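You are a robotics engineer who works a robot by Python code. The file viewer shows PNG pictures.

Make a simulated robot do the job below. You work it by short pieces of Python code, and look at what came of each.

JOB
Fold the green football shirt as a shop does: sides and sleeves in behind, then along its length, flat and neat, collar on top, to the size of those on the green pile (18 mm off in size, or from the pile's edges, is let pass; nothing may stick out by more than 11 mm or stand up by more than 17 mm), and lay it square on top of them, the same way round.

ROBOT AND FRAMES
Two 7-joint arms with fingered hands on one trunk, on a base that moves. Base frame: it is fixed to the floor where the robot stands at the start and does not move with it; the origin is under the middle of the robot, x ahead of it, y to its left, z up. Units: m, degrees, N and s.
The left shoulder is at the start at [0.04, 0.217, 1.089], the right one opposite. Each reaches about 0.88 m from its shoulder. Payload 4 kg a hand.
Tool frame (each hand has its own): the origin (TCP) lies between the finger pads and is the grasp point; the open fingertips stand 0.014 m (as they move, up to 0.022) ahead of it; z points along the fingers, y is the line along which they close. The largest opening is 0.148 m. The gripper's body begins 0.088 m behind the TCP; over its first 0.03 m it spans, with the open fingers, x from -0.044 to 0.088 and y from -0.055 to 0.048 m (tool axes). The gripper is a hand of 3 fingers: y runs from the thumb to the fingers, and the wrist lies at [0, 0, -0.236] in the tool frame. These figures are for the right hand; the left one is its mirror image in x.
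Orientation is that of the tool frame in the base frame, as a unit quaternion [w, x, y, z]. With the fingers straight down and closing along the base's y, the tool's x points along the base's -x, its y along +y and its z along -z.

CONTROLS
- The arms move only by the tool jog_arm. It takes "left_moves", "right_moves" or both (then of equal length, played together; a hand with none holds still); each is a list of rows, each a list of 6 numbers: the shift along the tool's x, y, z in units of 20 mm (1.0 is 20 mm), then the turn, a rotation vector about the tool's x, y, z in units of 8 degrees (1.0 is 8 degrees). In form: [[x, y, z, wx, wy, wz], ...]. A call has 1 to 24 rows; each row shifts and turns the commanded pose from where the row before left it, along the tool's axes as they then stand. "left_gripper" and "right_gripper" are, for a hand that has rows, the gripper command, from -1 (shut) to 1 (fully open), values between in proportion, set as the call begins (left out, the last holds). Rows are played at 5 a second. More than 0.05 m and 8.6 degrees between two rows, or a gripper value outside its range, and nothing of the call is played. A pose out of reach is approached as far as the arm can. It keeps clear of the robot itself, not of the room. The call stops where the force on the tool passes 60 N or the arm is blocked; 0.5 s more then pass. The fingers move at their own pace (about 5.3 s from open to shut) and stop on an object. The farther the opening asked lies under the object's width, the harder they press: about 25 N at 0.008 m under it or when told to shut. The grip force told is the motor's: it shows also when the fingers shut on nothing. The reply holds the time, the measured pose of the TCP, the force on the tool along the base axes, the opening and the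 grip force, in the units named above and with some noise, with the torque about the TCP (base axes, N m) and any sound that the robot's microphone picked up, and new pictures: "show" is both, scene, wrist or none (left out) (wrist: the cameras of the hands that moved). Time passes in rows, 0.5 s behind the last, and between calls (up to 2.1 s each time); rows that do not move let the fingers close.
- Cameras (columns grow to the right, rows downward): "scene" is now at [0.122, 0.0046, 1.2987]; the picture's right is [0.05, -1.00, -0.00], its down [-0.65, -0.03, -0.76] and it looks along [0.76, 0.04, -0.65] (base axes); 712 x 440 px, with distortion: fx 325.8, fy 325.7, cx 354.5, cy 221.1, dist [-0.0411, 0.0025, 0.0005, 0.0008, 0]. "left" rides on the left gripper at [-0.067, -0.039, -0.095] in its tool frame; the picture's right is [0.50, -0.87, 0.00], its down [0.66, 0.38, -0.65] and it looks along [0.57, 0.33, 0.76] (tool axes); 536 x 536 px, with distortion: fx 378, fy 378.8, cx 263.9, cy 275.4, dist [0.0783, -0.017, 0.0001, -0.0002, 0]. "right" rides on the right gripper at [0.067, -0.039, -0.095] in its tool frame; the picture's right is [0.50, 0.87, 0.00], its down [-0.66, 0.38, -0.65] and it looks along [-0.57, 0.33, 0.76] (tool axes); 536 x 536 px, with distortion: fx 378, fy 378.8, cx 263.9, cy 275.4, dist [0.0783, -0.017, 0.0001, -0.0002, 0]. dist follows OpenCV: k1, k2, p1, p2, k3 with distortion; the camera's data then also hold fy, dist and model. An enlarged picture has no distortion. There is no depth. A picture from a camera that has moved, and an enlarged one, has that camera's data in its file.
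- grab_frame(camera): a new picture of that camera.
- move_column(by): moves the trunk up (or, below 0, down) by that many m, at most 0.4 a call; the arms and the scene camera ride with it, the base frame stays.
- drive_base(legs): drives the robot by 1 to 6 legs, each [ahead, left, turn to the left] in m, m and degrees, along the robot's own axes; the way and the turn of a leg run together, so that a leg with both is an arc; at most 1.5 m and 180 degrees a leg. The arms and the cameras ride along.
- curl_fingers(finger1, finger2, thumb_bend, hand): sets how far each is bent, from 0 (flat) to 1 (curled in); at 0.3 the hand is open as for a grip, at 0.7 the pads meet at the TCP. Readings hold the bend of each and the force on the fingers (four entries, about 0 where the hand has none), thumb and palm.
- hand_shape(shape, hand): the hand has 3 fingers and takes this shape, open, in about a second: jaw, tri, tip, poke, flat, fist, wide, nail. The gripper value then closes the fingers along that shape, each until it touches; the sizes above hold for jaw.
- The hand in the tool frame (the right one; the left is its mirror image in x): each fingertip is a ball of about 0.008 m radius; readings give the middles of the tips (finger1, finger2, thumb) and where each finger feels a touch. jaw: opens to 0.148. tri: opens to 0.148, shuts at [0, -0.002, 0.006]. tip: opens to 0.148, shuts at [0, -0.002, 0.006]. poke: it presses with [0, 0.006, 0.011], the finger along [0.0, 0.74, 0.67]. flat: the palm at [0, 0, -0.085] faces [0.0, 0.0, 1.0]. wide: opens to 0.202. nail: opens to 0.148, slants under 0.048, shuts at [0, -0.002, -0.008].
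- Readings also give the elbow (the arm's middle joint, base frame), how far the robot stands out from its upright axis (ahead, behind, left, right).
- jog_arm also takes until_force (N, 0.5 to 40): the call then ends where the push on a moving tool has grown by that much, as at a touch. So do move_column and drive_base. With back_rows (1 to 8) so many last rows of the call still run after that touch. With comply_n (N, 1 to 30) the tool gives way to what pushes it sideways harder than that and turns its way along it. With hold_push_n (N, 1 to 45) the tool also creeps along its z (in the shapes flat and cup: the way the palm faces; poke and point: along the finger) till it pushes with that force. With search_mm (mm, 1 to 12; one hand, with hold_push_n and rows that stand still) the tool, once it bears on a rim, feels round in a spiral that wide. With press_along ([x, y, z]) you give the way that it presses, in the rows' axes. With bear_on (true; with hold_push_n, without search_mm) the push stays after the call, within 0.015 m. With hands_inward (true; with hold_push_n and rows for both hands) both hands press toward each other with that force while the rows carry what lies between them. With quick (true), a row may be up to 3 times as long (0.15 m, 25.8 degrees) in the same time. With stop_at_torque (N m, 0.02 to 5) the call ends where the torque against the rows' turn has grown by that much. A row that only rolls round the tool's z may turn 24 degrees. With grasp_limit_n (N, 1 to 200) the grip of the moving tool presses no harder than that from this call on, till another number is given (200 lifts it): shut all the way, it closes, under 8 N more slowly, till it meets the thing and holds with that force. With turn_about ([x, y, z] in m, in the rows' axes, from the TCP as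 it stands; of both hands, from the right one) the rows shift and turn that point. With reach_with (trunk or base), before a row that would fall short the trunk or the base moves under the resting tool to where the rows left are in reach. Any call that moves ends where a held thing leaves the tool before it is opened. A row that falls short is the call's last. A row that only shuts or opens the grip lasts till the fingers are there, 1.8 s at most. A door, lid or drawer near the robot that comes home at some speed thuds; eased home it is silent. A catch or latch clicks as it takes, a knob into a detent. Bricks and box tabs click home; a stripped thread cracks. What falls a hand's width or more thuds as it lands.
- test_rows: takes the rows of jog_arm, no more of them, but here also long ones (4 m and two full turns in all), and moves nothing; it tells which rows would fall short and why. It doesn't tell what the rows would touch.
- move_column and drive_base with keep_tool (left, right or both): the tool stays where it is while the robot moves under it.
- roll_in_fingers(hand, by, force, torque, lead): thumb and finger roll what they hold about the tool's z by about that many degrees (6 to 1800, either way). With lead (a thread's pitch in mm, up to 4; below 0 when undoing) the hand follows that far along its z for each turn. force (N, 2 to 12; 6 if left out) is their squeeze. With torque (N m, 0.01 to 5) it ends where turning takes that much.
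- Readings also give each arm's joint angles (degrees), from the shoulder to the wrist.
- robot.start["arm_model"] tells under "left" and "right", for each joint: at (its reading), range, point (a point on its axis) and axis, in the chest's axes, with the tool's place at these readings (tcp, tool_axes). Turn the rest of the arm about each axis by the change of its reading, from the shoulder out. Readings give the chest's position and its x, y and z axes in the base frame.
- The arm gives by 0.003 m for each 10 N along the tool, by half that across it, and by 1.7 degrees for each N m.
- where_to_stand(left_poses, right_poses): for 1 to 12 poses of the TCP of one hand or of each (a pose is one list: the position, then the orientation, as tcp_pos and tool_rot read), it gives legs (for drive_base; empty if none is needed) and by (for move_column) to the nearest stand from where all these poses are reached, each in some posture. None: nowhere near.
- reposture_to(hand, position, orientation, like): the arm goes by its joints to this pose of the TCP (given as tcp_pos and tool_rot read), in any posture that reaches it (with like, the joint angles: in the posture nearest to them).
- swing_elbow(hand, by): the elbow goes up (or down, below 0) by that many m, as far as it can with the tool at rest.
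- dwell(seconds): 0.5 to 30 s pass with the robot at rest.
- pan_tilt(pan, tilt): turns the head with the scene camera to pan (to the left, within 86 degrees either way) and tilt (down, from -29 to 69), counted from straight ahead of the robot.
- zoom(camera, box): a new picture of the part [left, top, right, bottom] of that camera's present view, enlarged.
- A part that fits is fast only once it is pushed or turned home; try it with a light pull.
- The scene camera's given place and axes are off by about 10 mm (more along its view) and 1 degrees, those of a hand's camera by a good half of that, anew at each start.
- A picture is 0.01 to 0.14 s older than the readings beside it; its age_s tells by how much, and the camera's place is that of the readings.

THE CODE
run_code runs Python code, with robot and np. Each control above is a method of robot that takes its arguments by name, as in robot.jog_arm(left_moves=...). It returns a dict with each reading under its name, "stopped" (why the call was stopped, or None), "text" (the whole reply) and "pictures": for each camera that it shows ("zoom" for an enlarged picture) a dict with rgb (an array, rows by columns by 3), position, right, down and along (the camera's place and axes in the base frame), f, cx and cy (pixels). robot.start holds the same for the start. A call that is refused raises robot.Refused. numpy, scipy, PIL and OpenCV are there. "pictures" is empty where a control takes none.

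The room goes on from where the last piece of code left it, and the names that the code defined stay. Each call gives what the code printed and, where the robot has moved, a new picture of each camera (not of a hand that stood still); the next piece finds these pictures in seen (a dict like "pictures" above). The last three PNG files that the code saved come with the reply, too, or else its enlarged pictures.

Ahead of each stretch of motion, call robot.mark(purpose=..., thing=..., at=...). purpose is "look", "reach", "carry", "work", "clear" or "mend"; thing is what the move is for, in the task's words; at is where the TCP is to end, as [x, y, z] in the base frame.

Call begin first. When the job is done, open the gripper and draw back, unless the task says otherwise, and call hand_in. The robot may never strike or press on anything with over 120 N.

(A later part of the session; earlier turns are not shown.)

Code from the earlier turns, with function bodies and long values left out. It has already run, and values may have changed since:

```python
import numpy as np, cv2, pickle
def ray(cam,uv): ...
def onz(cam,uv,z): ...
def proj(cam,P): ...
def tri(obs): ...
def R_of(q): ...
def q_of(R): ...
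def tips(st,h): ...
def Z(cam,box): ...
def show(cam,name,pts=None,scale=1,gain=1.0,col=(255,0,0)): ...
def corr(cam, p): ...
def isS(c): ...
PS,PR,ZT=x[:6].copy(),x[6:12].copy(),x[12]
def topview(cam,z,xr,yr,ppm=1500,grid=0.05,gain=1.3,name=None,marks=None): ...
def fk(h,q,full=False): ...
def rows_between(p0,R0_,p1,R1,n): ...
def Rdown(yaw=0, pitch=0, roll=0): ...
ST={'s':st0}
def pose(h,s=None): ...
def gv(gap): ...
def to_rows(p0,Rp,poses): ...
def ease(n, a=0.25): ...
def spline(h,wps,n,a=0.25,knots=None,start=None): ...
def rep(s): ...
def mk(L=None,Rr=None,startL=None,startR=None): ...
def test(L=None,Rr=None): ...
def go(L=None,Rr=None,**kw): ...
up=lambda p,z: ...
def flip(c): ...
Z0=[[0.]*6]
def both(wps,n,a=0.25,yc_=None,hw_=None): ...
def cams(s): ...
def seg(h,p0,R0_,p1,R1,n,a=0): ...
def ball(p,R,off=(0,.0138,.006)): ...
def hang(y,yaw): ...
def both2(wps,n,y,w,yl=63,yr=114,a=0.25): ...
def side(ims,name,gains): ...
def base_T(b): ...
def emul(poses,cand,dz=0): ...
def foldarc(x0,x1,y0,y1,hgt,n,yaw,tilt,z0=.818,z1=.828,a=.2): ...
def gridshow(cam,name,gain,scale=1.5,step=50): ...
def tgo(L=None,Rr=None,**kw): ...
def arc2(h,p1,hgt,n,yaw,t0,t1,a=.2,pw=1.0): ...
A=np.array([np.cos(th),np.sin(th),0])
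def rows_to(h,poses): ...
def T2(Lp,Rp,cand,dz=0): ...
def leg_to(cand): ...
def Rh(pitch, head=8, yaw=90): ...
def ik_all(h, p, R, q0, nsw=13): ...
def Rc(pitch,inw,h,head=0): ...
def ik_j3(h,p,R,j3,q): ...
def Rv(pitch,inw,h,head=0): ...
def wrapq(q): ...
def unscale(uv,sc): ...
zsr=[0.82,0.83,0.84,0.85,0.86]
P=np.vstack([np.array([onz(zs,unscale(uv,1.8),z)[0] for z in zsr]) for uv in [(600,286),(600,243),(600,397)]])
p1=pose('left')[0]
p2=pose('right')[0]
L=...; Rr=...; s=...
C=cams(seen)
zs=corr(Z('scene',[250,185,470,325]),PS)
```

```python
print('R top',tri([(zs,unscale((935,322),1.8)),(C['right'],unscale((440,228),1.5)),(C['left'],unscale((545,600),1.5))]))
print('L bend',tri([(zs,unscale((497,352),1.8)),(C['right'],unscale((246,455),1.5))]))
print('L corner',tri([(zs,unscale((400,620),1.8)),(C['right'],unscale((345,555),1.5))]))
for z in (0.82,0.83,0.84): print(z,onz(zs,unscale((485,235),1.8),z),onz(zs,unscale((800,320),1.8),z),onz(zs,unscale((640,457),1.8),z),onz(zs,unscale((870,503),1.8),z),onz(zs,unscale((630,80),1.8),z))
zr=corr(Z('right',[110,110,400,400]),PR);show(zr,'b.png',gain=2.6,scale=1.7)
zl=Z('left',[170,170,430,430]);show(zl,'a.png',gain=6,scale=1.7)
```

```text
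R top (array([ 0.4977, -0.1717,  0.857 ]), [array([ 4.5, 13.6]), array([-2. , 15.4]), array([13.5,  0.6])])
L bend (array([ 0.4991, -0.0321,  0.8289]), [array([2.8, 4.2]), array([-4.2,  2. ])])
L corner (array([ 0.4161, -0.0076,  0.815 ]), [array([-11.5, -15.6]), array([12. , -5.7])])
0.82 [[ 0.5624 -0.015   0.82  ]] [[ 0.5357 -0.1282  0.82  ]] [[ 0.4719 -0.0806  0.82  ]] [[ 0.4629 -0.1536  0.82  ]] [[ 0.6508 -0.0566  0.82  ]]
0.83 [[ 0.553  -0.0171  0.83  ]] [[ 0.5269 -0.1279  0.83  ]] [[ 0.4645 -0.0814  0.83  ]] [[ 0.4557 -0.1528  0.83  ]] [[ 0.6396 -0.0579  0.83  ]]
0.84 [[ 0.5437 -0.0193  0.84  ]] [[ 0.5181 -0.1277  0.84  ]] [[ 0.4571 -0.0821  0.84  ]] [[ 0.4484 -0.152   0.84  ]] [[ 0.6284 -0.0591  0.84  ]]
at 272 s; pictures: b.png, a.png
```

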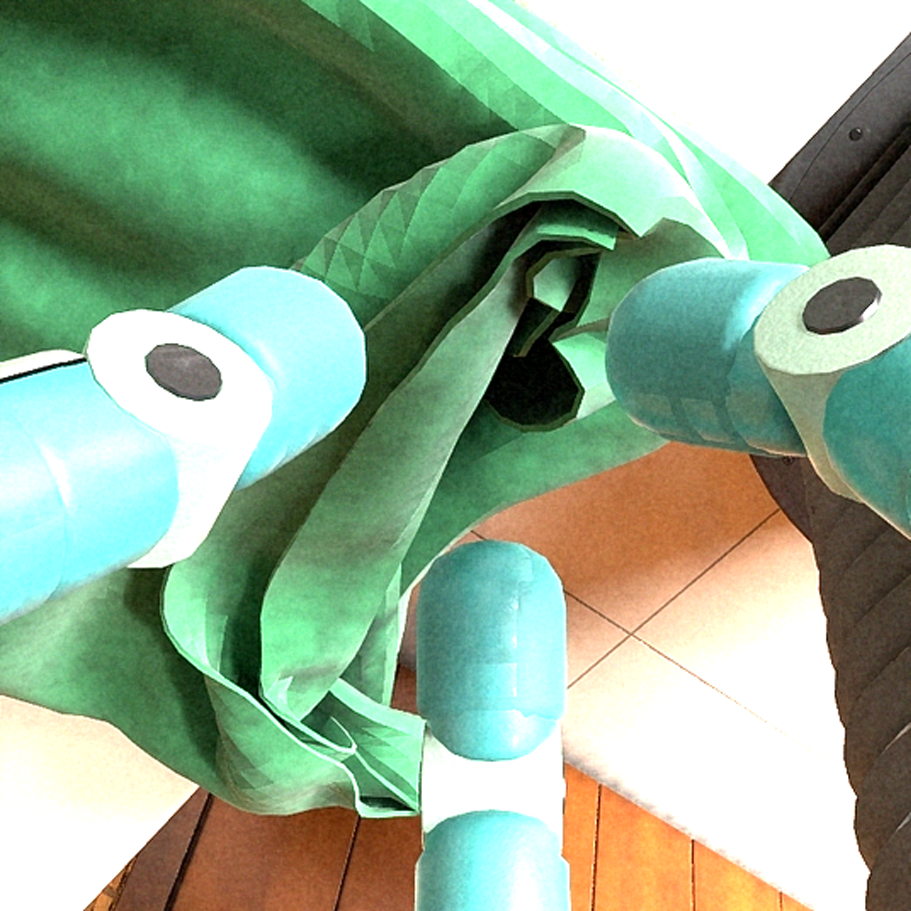

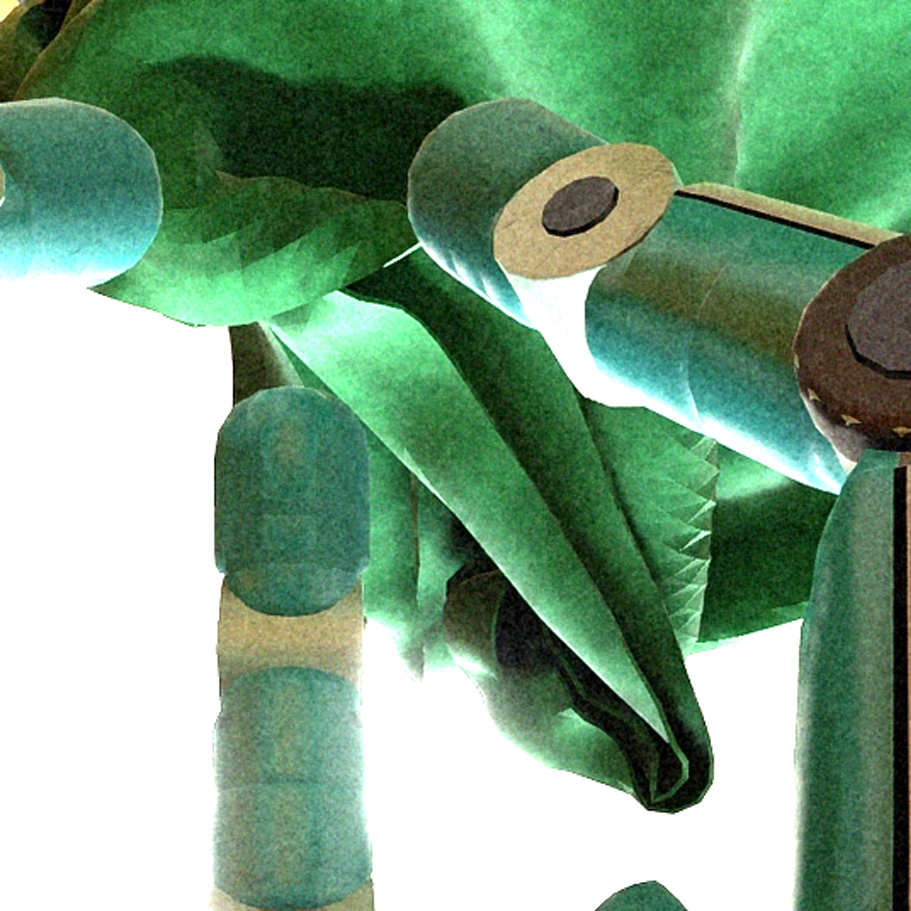

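```python
robot.mark(purpose='work',thing="brush the shirt's hem flat",at=[0.395,-0.012,0.826])
L=spline('left',[(np.array([0.535,0.003,0.893]),Rh(2)),(np.array([0.562,-0.004,0.858]),Rh(0)),(np.array([0.552,-0.008,0.840]),Rh(0))],9,a=.2)
Rr=spline('right',[(np.array([0.552,-0.147,0.895]),Rh(2)),(np.array([0.578,-0.138,0.861]),Rh(0)),(np.array([0.568,-0.140,0.844]),Rh(0))],9,a=.2)
L2=spline('left',[(np.array([0.50,-0.016,0.837]),Rh(0)),(np.array([0.45,-0.017,0.835]),Rh(0)),(np.array([0.395,-0.012,0.826]),Rh(0))],14,a=.12,start=L[-1])
R2=spline('right',[(np.array([0.515,-0.147,0.843]),Rh(0)),(np.array([0.465,-0.152,0.838]),Rh(0)),(np.array([0.408,-0.158,0.828]),Rh(0))],14,a=.12,start=Rr[-1])
s=tgo(L+L2,Rr+R2,left_gripper=gv(0.04),right_gripper=gv(0.04))
```

```text
t 277.3 stopped None base [0.0132, -0.1257, 6.1] chest z 1.0884
left [0.3953, -0.0119, 0.8257] z [ 0.  0. -1.] y [-0.99 -0.14 -0.  ] F [0.6, -0.8, 0.2] gap 0.0392 gf 0.0 ff [0.0, 0.0, 0.0, 0.0, 0.0, 0.0] q [95.3, 25.4, -101.6, 121.1, -119.9, 95.4, 68.7] elb [0.356, 0.26, 1.115]
right [0.4083, -0.1579, 0.8276] z [ 0.01  0.01 -1.  ] y [-0.99 -0.14 -0.01] F [1.1, 0.4, 0.2] gap 0.0397 gf 0.0 ff [0.0, 0.0, 0.0, 0.0, 0.1, 0.0] q [96.6, 25.8, -102.8, 122.1, -118.9, 93.5, 65.9] elb [0.428, -0.432, 1.122]
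at 277 s; pictures: scene, right, left
```

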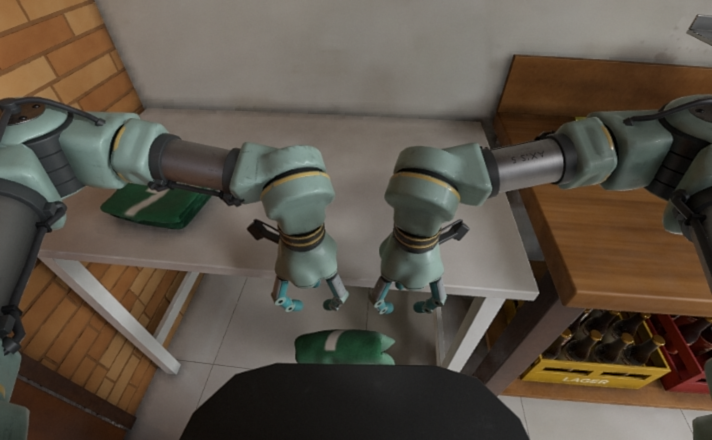

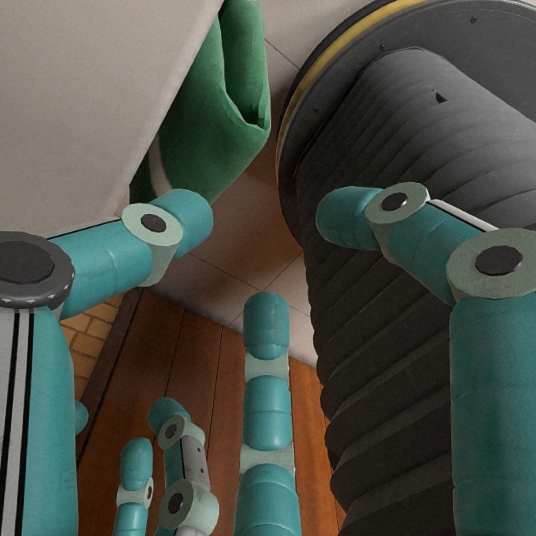

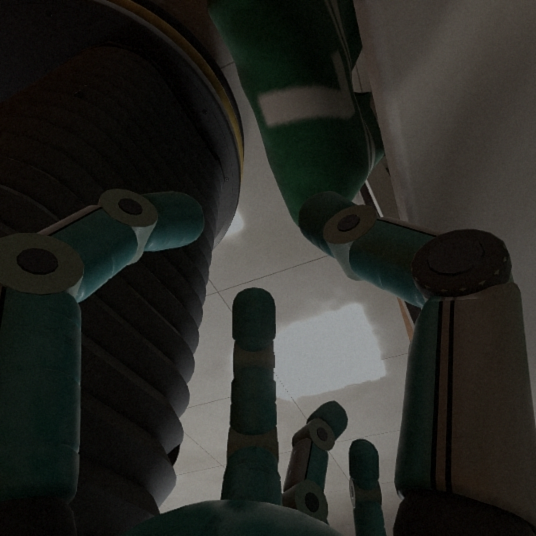

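```python
C=cams(seen)
show(C['left'],'a.png',scale=1.5,gain=5);show(C['right'],'b.png',scale=1.5,gain=2.4)
zs=corr(Z('scene',[250,185,470,325]),PS);show(zs,'c.png',gain=2.4,scale=1.8)
```

```text
at 279 s; pictures: a.png, b.png, c.png
```

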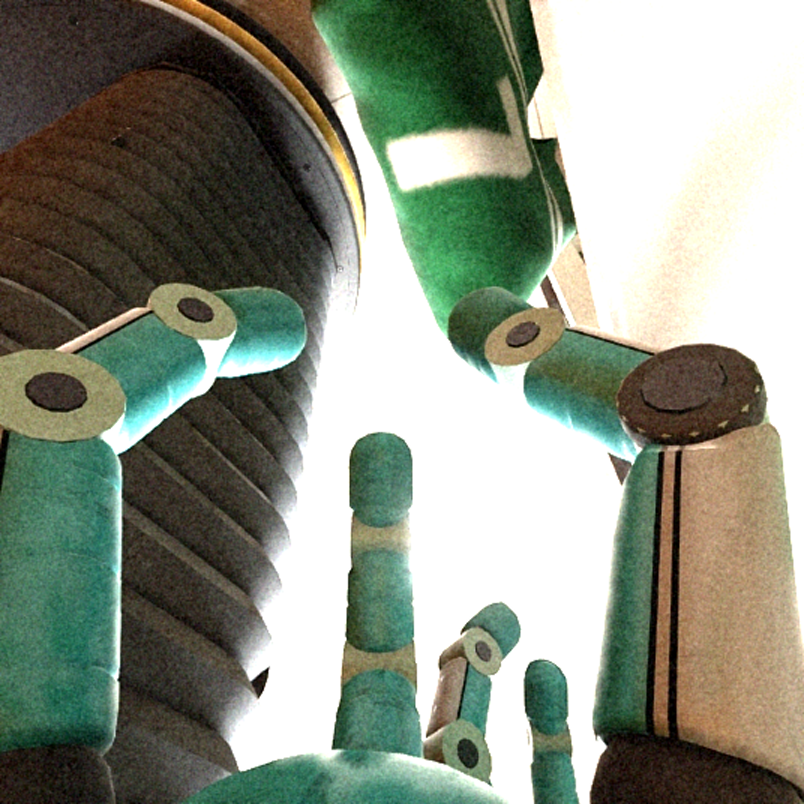

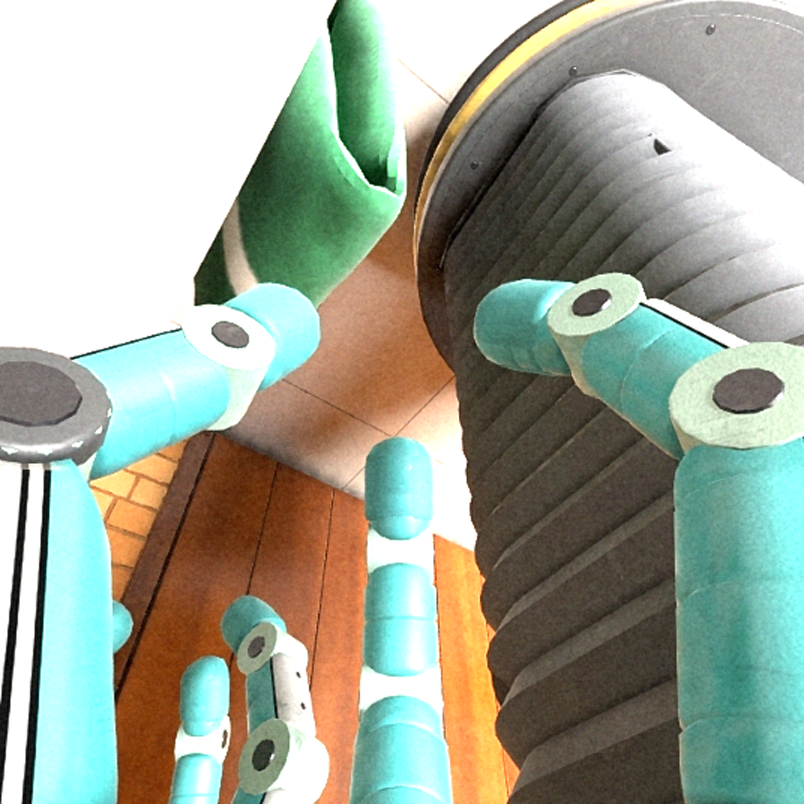

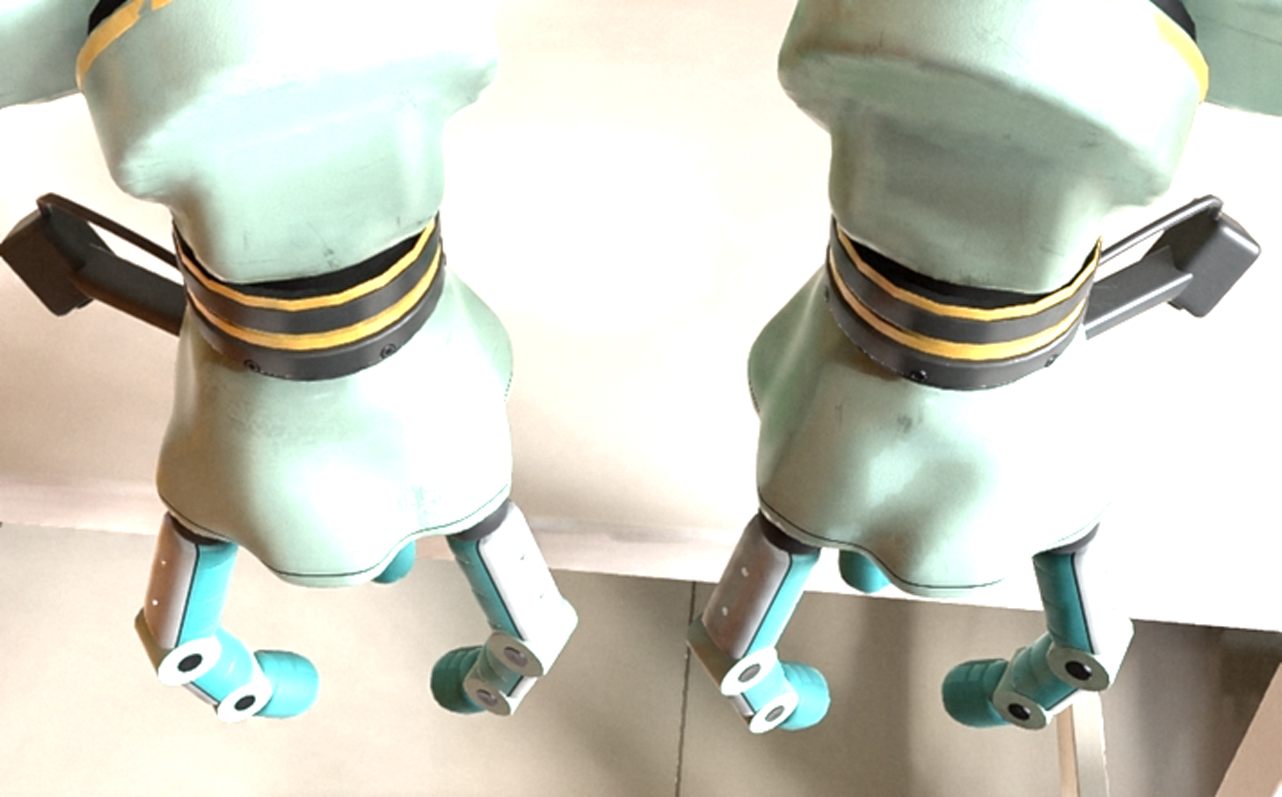

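```python
print(ST['s']['text'][-300:])
C={}
for k in ('scene','left','right'):
    g=robot.grab_frame(camera=k);C.update(cams(g['pictures']))
print(g['text'])
show(C['scene'],'c.png',scale=2,gain=1.8)
show(C['left'],'a.png',scale=1.5,gain=4);show(C['right'],'b.png',scale=1.5,gain=2)
```

```text
[140.0, -240.0]
trunk travel left (down, up): [-0.26, 0.246]
robot x, y, heading: [0.0132, -0.1257, 6.1]
stands out: [0.46, 0.28, 0.41, 0.42]
chest position: [0.0183, -0.1247, 1.0884]
chest axes: [[0.9944, 0.1057, -0.0046], [-0.1057, 0.9944, 0.0], [0.0046, 0.0005, 1.0]]
head pan, tilt: [-0.1, 44.9]
taken
at 279 s; pictures: c.png, a.png, b.png
```

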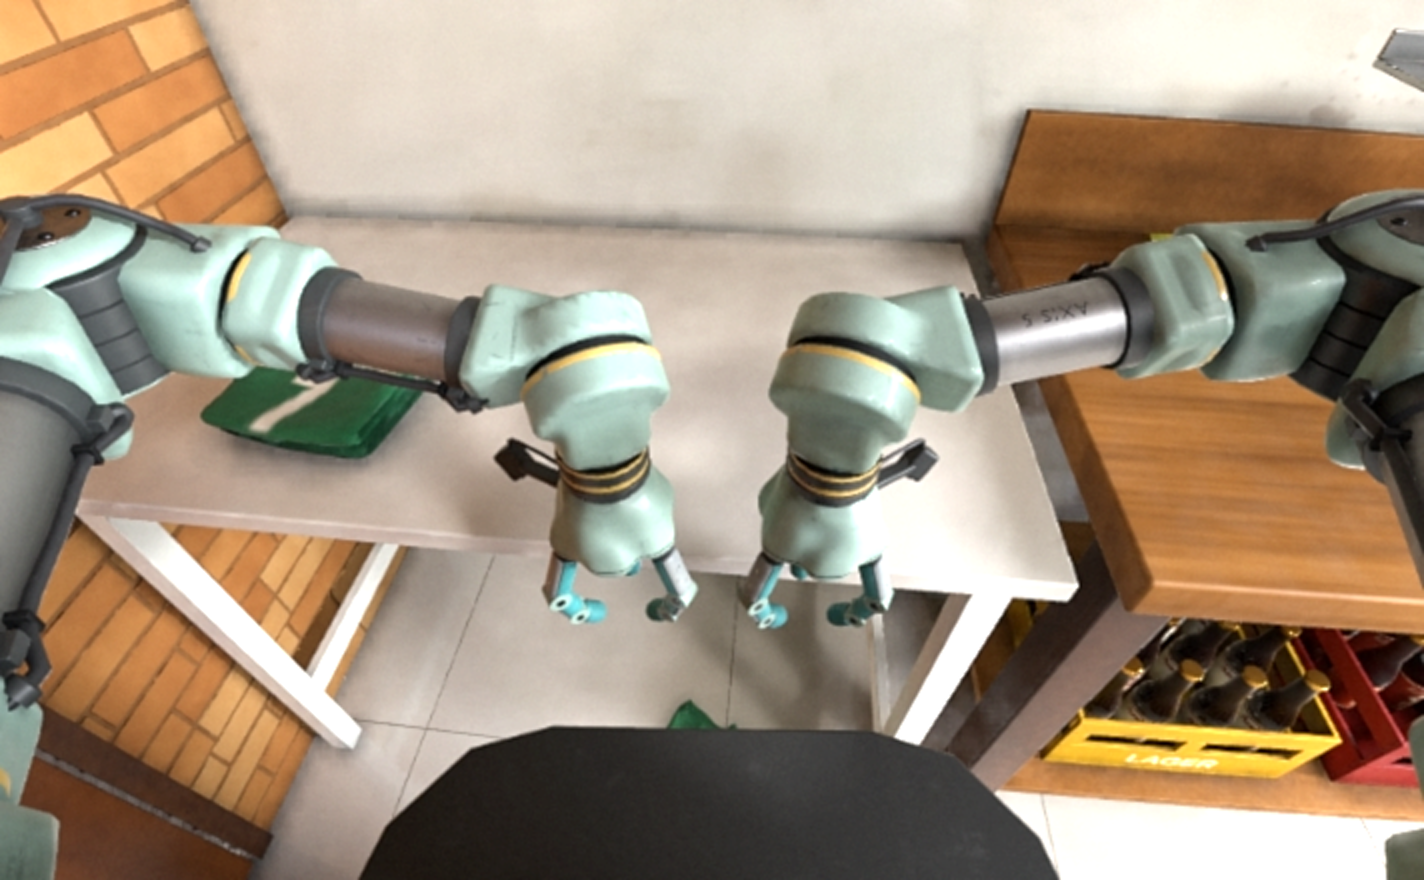

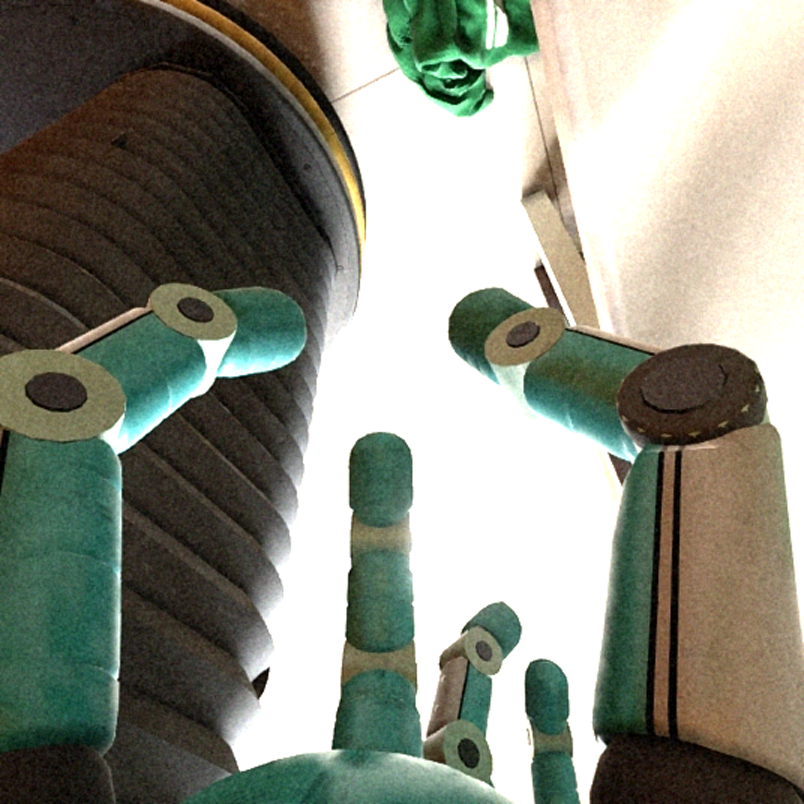

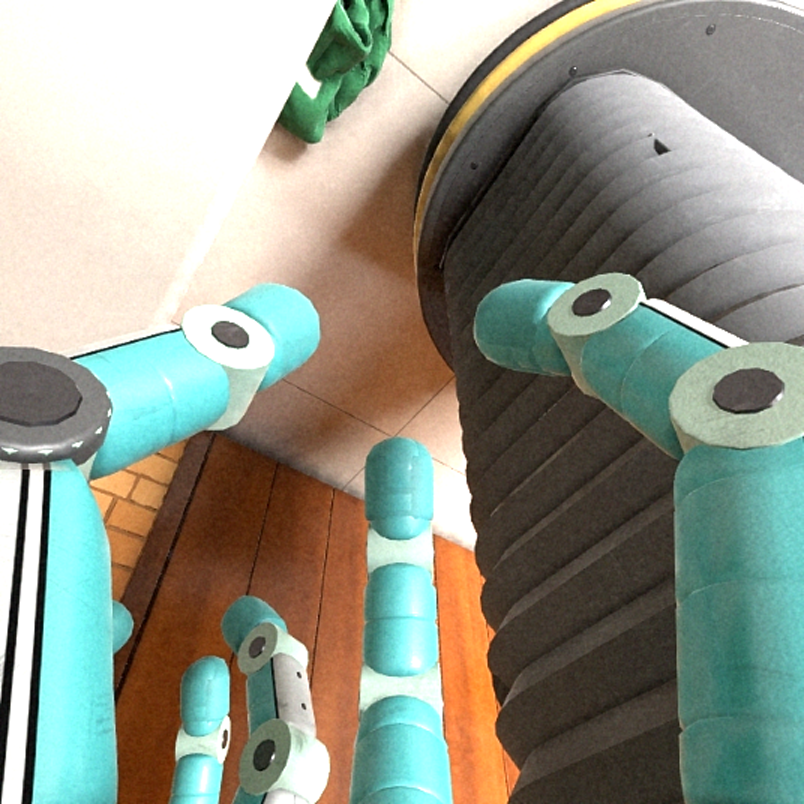

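```python
zl=Z('left',[245,0,375,100]);show(zl,'a.png',gain=3.5,scale=1.7)
zr=corr(Z('right',[170,0,280,105]),PR);show(zr,'b.png',gain=2.2,scale=1.7)
for uv in [(385,10),(460,112),(538,45),(490,30),(445,75)]: print(uv,onz(C['left'],unscale(uv,1.5),0.03))
for uv in [(392,10),(315,140),(305,78),(280,120)]: print(uv,onz(C['right'],unscale(uv,1.5),0.03))
print(onz(C['scene'],unscale((688,702),2),0.02))
```

```text
(385, 10) [[ 0.3768 -0.0241  0.03  ]]
(460, 112) [[ 0.4309 -0.1673  0.03  ]]
(538, 45) [[ 0.5476 -0.1328  0.03  ]]
(490, 30) [[ 0.494  -0.0935  0.03  ]]
(445, 75) [[ 0.4252 -0.1178  0.03  ]]
(392, 10) [[ 0.4009 -0.138   0.03  ]]
(315, 140) [[0.4006 0.049  0.03  ]]
(305, 78) [[ 0.4512 -0.0082  0.03  ]]
(280, 120) [[0.4533 0.0572 0.03  ]]
[[ 0.6441 -0.0035  0.02  ]]
at 279 s; pictures: a.png, b.png
```

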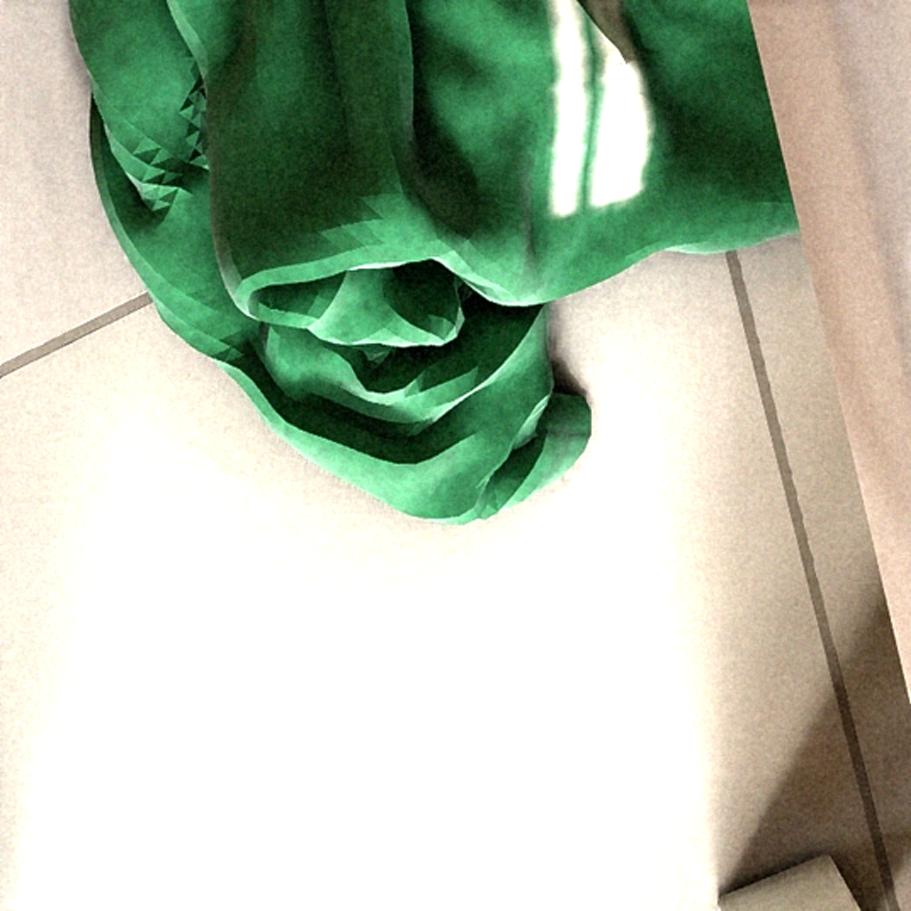

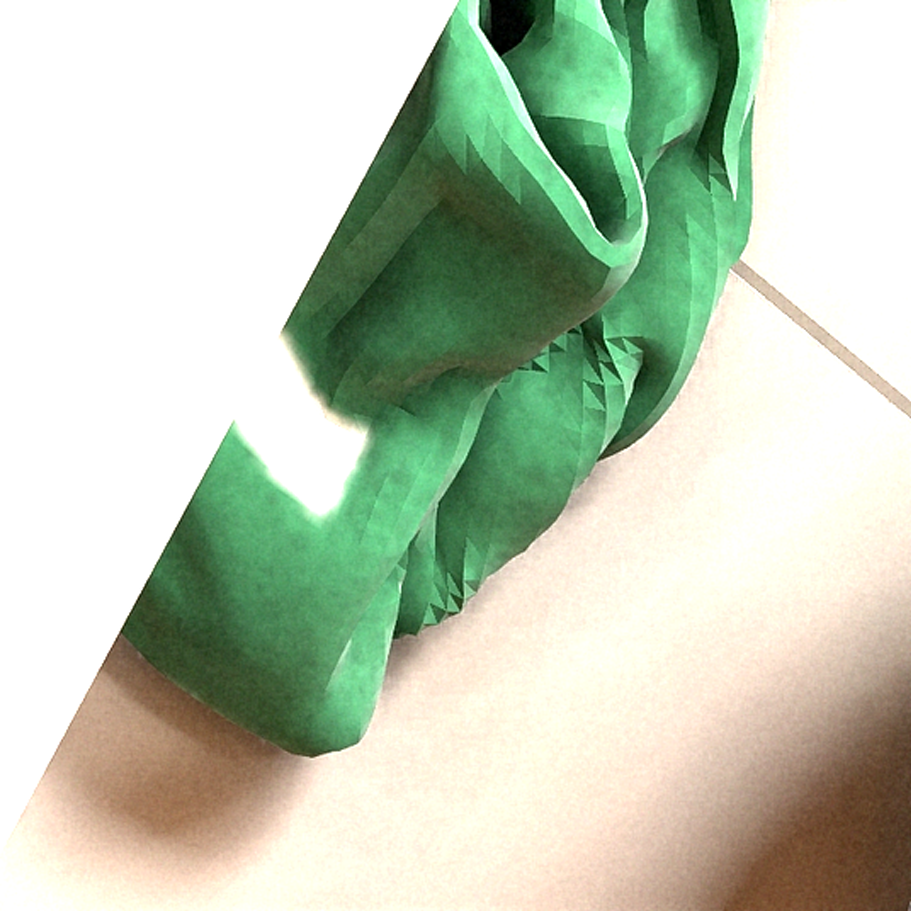

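```python
robot.mark(purpose='mend',thing='the fallen green shirt',at=[0.14,0.06,0.83])
lg=leg_to((-0.26,0.04,10));print(lg)
s=rep(robot.drive_base(legs=[lg]))
```

```text
[-0.24735153428715878, 0.20236446490912802, 3.9000000000000004]
t 281.1 stopped None base [-0.2571, 0.0369, 10.2] chest z 1.0884
left [0.1137, 0.1782, 0.8259] z [ 0.  0. -1.] y [-0.98 -0.21 -0.  ] F [0.5, -0.6, -0.2] gap 0.0392 gf 0.0 ff [0.0, 0.1, 0.0, 0.0, 0.1, 0.0] q [95.3, 25.4, -101.6, 121.2, -120.0, 95.4, 68.8] elb [0.056, 0.446, 1.115]
right [0.1371, 0.0335, 0.8279] z [ 0.01  0.   -1.  ] y [-0.98 -0.21 -0.01] F [0.5, 0.3, 0.0] gap 0.0397 gf 0.0 ff [0.0, 0.0, 0.0, 0.0, 0.1, 0.0] q [96.6, 25.8, -102.8, 122.1, -118.9, 93.5, 66.0] elb [0.177, -0.239, 1.122]
at 281 s; pictures: scene, right, left
```

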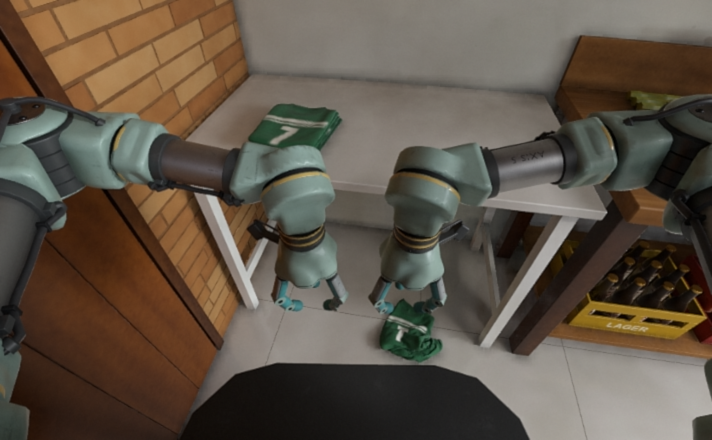

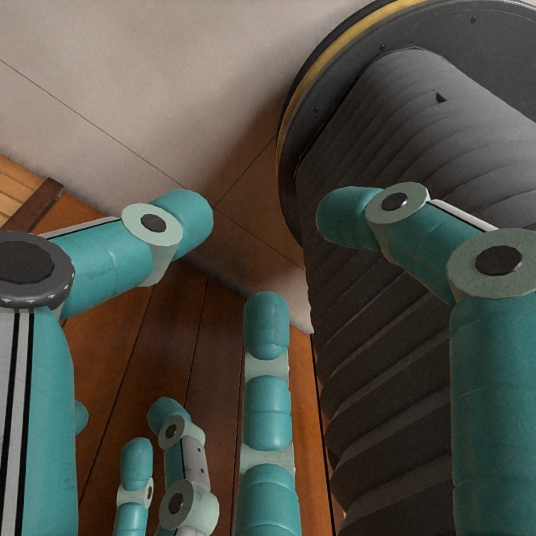

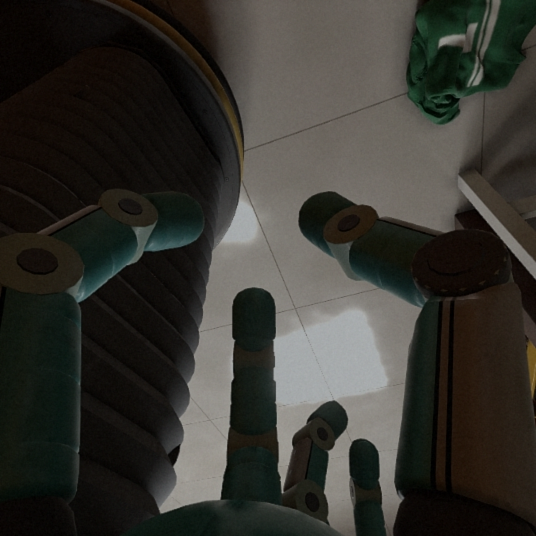

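```python
C=cams(seen)
zs=corr(Z('scene',[355,290,470,368]),PS);show(zs,'a.png',gain=2.4,scale=1.6)
topview(zs,0.02,(0.33,0.70),(-0.22,0.14),ppm=2400,gain=2.6,name='b.png')
zl=Z('left',[400,0,536,130]);show(zl,'c.png',gain=4,scale=1.7)
```

```text
at 281 s; pictures: a.png, b.png, c.png
```

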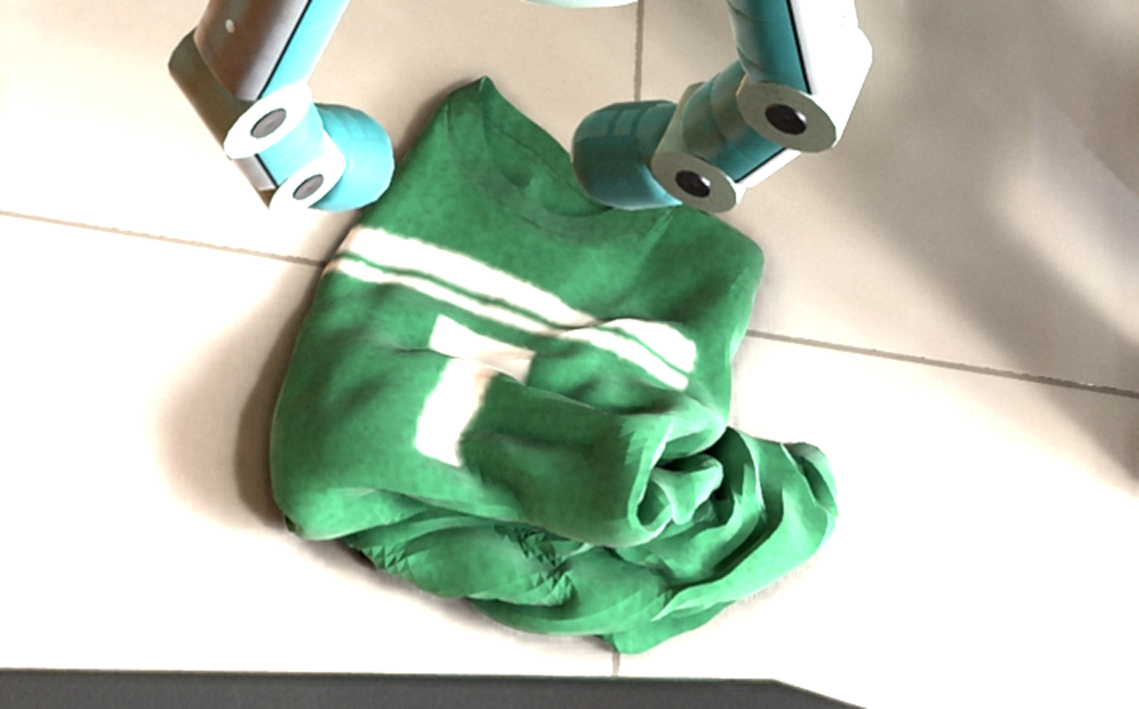

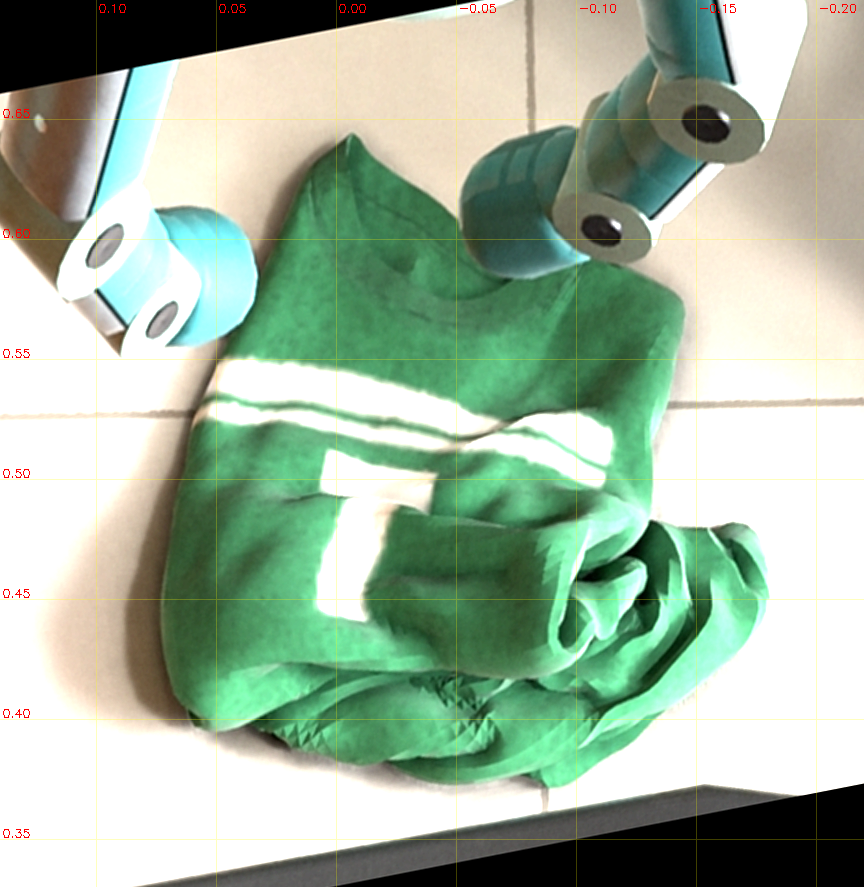

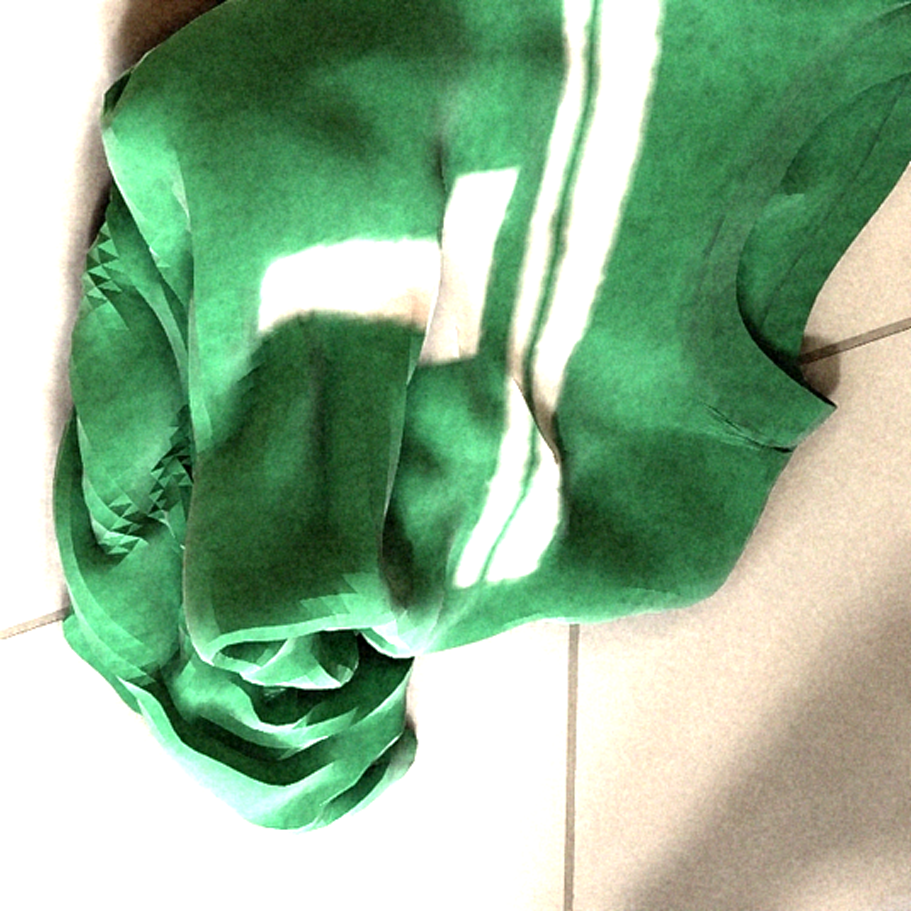

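```python
b=ST['s']['robot x, y, heading'];cand=(0.05,0.06,40)
tgt=emul([(np.array([0.44,-0.015,0.185]),Rdown(90))],cand,-0.255)[0];print(tgt[0])
p0,_=pose('right')
Rr=spline('right',[(np.array([0.115,-0.13,0.70]),Rdown(85)),tgt],20)
test(None,Rr)
low=emul([(np.array([0.44,-0.015,z]),Rdown(90)) for z in (0.1,0.05,0.02,0.005)],cand,-0.255)
print(robot.test_rows(right_moves=rows_to('right',[Rr[9],Rr[-1]]+low))['text'])
```

```text
[ 0.0441 -0.222   0.44  ]
every row is in reach
right fingertips at the last pose, as now bent (base frame): [[0.02, -0.236, 0.433], [0.044, -0.194, 0.433], [0.069, -0.236, 0.433]]
every row is in reach
right fingertips at the last pose, as now bent (base frame): [[0.02, -0.236, 0.253], [0.044, -0.194, 0.253], [0.069, -0.236, 0.253]]
at 281 s; pictures: scene
```

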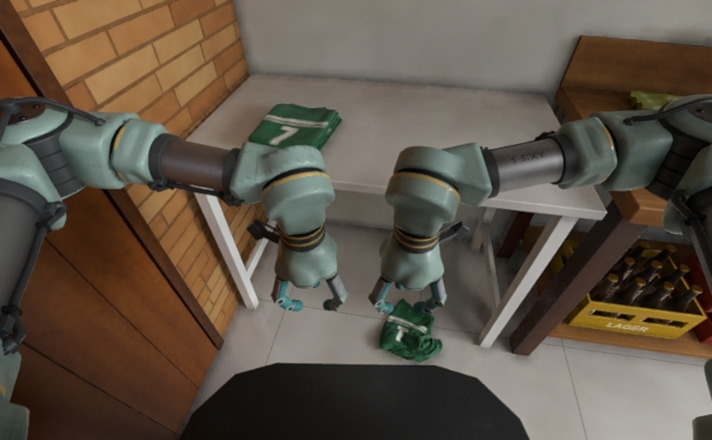

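```python
robot.mark(purpose='mend',thing='pick up the fallen green shirt',at=[0.44,-0.015,0.185])
s=tgo(None,Rr,right_gripper=gv(0.075))
if not s['stopped']:
    s=rep(robot.move_column(by=-0.25))
print(s['text'][-420:])
```

```text
t 286.0 stopped None base [-0.2571, 0.0369, 10.2] chest z 1.0885
left [0.1145, 0.1771, 0.8256] z [ 0.  0. -1.] y [-0.98 -0.21 -0.  ] F [0.1, -0.6, -0.2] gap 0.0392 gf 0.1 ff [0.0, 0.1, 0.0, 0.0, 0.1, 0.0] q [95.2, 25.4, -101.7, 120.9, -119.9, 95.4, 68.5] elb [0.056, 0.446, 1.115]
right [0.0441, -0.2226, 0.4394] z [ 0.  0. -1.] y [-0.87  0.5  -0.  ] F [0.7, 0.2, 0.6] gap 0.0745 gf 0.1 ff [0.1, 0.0, 0.1, 0.0, 0.1, 0.0] q [40.5, 50.8, -110.5, 98.1, -159.9, 52.6, 104.8] elb [0.019, -0.402, 0.89]
t 289.6 stopped None base [-0.2571, 0.0369, 10.2] chest z 0.8379
left [0.1144, 0.1775, 0.5773] z [ 0.  0. -1.] y [-0.98 -0.21 -0.  ] F [-0.1, -0.7, 0.5] gap 0.0392 gf 0.0 ff [0.0, 0.0, 0.1, 0.0, 0.1, 0.1] q [95.5, 25.4, -101.5, 120.8, -119.6, 95.5, 68.2] elb [0.056, 0.446, 0.866]
right [0.0448, -0.2218, 0.1909] z [ 0.  0. -1.] y [-0.87  0.5  -0.  ] F [0.3, 0.2, 0.7] gap 0.0745 gf 0.0 ff [0.0, 0.0, 0.1, 0.0, 0.1, 0.0] q [41.7, 50.7, -111.9, 98.4, -159.7, 52.4, 105.7] elb [0.023, -0.401, 0.642]
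 [0.0001, -0.0446, 0.0066]]
right_joint angles: [41.7, 50.7, -111.9, 98.4, -159.7, 52.4, 105.7]
right_elbow: [0.023, -0.401, 0.642]
trunk travel left (down, up): [-0.009, 0.497]
robot x, y, heading: [-0.2571, 0.0369, 10.2]
stands out: [0.46, 0.28, 0.41, 0.56]
chest position: [-0.2554, 0.0377, 0.8379]
chest axes: [[0.9845, 0.1755, -0.0037], [-0.1755, 0.9845, 0.001], [0.0039, -0.0003, 1.0]]
head pan, tilt: [-0.1, 44.9]
at 290 s; pictures: scene, right, left
```

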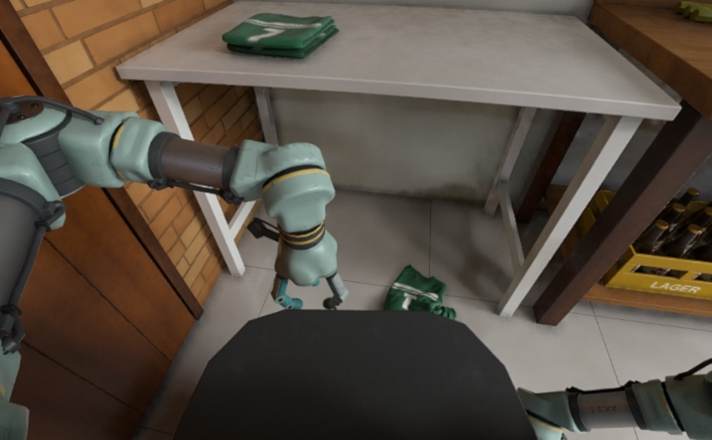

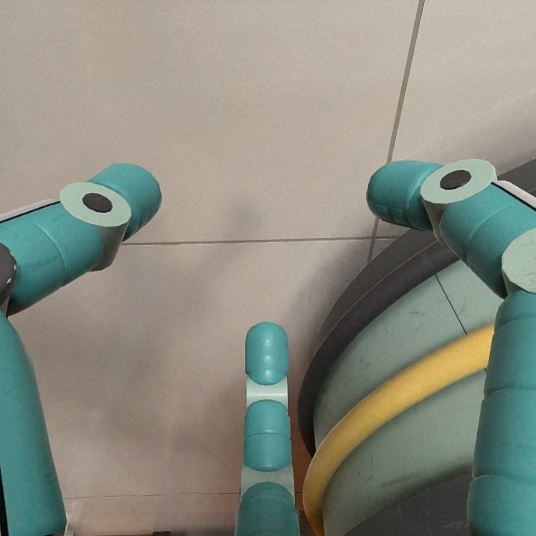

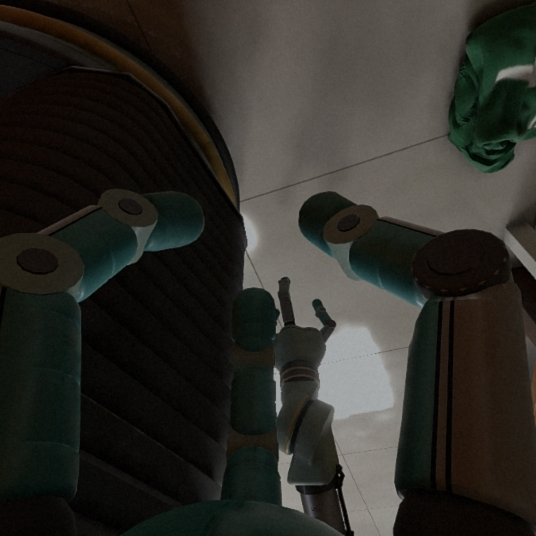

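```python
def chestT(s=None):
    s=s or ST['s'];return np.array(s['chest position']),np.array(s['chest axes']).T
def armpts(h,p,R,cand,cz,j3,q0):
    t,Rb=base_T(cand);t=t+[0.003,0,cz]
    q,e=ik_j3(h,Rb.T@(p-t),Rb.T@R,j3,np.array(q0,float))
    pts=fk(h,q,True)[2]@Rb.T+t
    return q,e,pts
q0=ST['s']['right_joint angles']
for cand in [(0.05,0.06,40),(0.01,0.08,40),(0.03,0.13,30)]:
  for z in (0.12,0.035):
    for j3 in (-120,-105,-90):
        q,e,pts=armpts('right',np.array([0.44,-0.015,z]),Rdown(90),cand,0.838,j3,q0)
        sh,el=pts[1],pts[3]
        seg_=np.linspace(sh,el,50);dtab=np.sqrt(np.maximum(0.458-seg_[:,0],0)**2+np.maximum(0.775-seg_[:,2],0)**2).min()
        print(cand,z,q.round(0),round(e,3),'elb',el.round(2),'to table %.3f'%dtab,'to leg %.3f'%np.hypot(max(0.49-el[0],0),el[1]+0.31))
```

```text
(0.05, 0.06, 40) 0.12 [  40.   40. -120.   80. -154.   38.  113.] 0.0 elb [ 0.5  -0.13  0.6 ] to table 0.107 to leg 0.177
(0.05, 0.06, 40) 0.12 [  32.   43. -105.   80. -154.   44.  100.] 0.0 elb [ 0.48 -0.16  0.59] to table 0.120 to leg 0.149
(0.05, 0.06, 40) 0.12 [  24.   43.  -90.   80. -156.   49.   88.] 0.0 elb [ 0.45 -0.18  0.58] to table 0.135 to leg 0.130
(0.05, 0.06, 40) 0.035 [  31.   27. -120.   48. -130.   21.   98.] 0.0 elb [ 0.43 -0.09  0.54] to table 0.158 to leg 0.230
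(0.05, 0.06, 40) 0.035 [  26.   28. -105.   48. -133.   26.   86.] 0.0 elb [ 0.42 -0.11  0.53] to table 0.164 to leg 0.214
(0.05, 0.06, 40) 0.035 [  20.   29.  -90.   48. -139.   32.   76.] 0.0 elb [ 0.41 -0.12  0.53] to table 0.172 to leg 0.205
(0.01, 0.08, 40) 0.12 [  41.   42. -120.   74. -144.   31.  104.] 0.0 elb [ 0.46 -0.12  0.61] to table 0.125 to leg 0.190
(0.01, 0.08, 40) 0.12 [  33.   45. -105.   74. -144.   38.   91.] 0.0 elb [ 0.44 -0.15  0.6 ] to table 0.138 to leg 0.168
(0.01, 0.08, 40) 0.12 [  25.   45.  -90.   74. -147.   44.   81.] 0.0 elb [ 0.42 -0.17  0.59] to table 0.155 to leg 0.155
(0.01, 0.08, 40) 0.035 [  30.   27. -120.   39.  -99.   17.   68.] 0.0 elb [ 0.39 -0.07  0.54] to table 0.190 to leg 0.260
(0.01, 0.08, 40) 0.035 [  26.   28. -105.   39. -110.   22.   64.] 0.0 elb [ 0.38 -0.08  0.54] to table 0.196 to leg 0.250
(0.01, 0.08, 40) 0.035 [  22.   29.  -90.   39. -120.   28.   58.] 0.0 elb [ 0.37 -0.1   0.53] to table 0.203 to leg 0.244
(0.03, 0.13, 30) 0.12 [  42.   40. -120.   74. -142.   33.   93.] 0.0 elb [ 0.44 -0.13  0.61] to table 0.136 to leg 0.184
(0.03, 0.13, 30) 0.12 [  35.   42. -105.   74. -144.   40.   81.] 0.0 elb [ 0.42 -0.16  0.6 ] to table 0.153 to leg 0.169
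(0.03, 0.13, 30) 0.12 [  27.   43.  -90.   74. -147.   46.   70.] 0.0 elb [ 0.4  -0.17  0.58] to table 0.172 to leg 0.166
(0.03, 0.13, 30) 0.035 [  31.   25. -120.   37.  -99.   19.   58.] 0.0 elb [ 0.38 -0.07  0.54] to table 0.199 to leg 0.267
(0.03, 0.13, 30) 0.035 [  27.   26. -105.   37. -111.   24.   54.] 0.0 elb [ 0.37 -0.08  0.53] to table 0.206 to leg 0.259
(0.03, 0.13, 30) 0.035 [  23.   26.  -90.   37. -121.   30.   49.] 0.0 elb [ 0.36 -0.09  0.53] to table 0.214 to leg 0.257
at 290 s; pictures: none, as the robot has not moved
```

```python
cand=(0.025,0.075,40)
tgt=emul([(np.array([0.435,-0.015,0.128]),Rdown(90))],cand)[0]
s=tgo(None,spline('right',[tgt],5))
b=s['robot x, y, heading'];t0,R0b=base_T(b);t1,R1b=base_T(cand)
for h in ('left','right'): print(h,'elbow at stand',(t1+R1b@R0b.T@(np.array(s[h+'_elbow'])-t0)).round(3),'tcp',(t1+R1b@R0b.T@(np.array(s[h+'_tcp_pos'])-t0)).round(3))
el=t1+R1b@R0b.T@(np.array(s['right_elbow'])-t0)
if el[1]>-0.175 and el[2]<0.63:
    s=rep(robot.drive_base(legs=[leg_to(cand)]))
```

```text
t 291.2 stopped None base [-0.2571, 0.0369, 10.2] chest z 0.838
left [0.1144, 0.1776, 0.5763] z [ 0.  0. -1.] y [-0.98 -0.21 -0.  ] F [0.0, -0.6, 0.5] gap 0.0392 gf 0.1 ff [0.0, 0.1, 0.0, 0.0, 0.0, 0.0] q [95.4, 25.4, -101.6, 120.8, -119.7, 95.4, 68.3] elb [0.056, 0.446, 0.865]
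right [0.0531, -0.2446, 0.1275] z [-0.  0. -1.] y [-0.87  0.49  0.  ] F [0.1, 0.2, 0.2] gap 0.0745 gf 0.1 ff [0.0, 0.0, 0.1, 0.0, 0.0, 0.0] q [35.9, 45.3, -110.1, 80.2, -151.2, 39.4, 100.6] elb [0.012, -0.377, 0.608]
left elbow at stand [0.093 0.586 0.865] tcp [0.277 0.382 0.576]
right elbow at stand [ 0.464 -0.15   0.608] tcp [ 0.434 -0.015  0.127]
t 293.5 stopped None base [0.0253, 0.0787, 40.6] chest z 0.838
left [0.277, 0.3867, 0.5758] z [-0.  0. -1.] y [-0.73 -0.68 -0.  ] F [0.3, -0.3, 0.3] gap 0.0392 gf 0.0 ff [0.0, 0.0, 0.0, 0.0, 0.0, 0.0] q [95.3, 25.4, -101.6, 120.9, -119.8, 95.4, 68.4] elb [0.09, 0.589, 0.865]
right [0.4392, -0.0076, 0.1269] z [-0.  0. -1.] y [-1.   -0.02  0.  ] F [0.6, 0.4, -0.3] gap 0.0745 gf 0.1 ff [0.0, 0.0, 0.0, 0.0, 0.0, 0.0] q [35.8, 45.2, -110.0, 80.1, -151.3, 39.4, 100.7] elb [0.472, -0.142, 0.608]
at 294 s; pictures: scene, right, left
```

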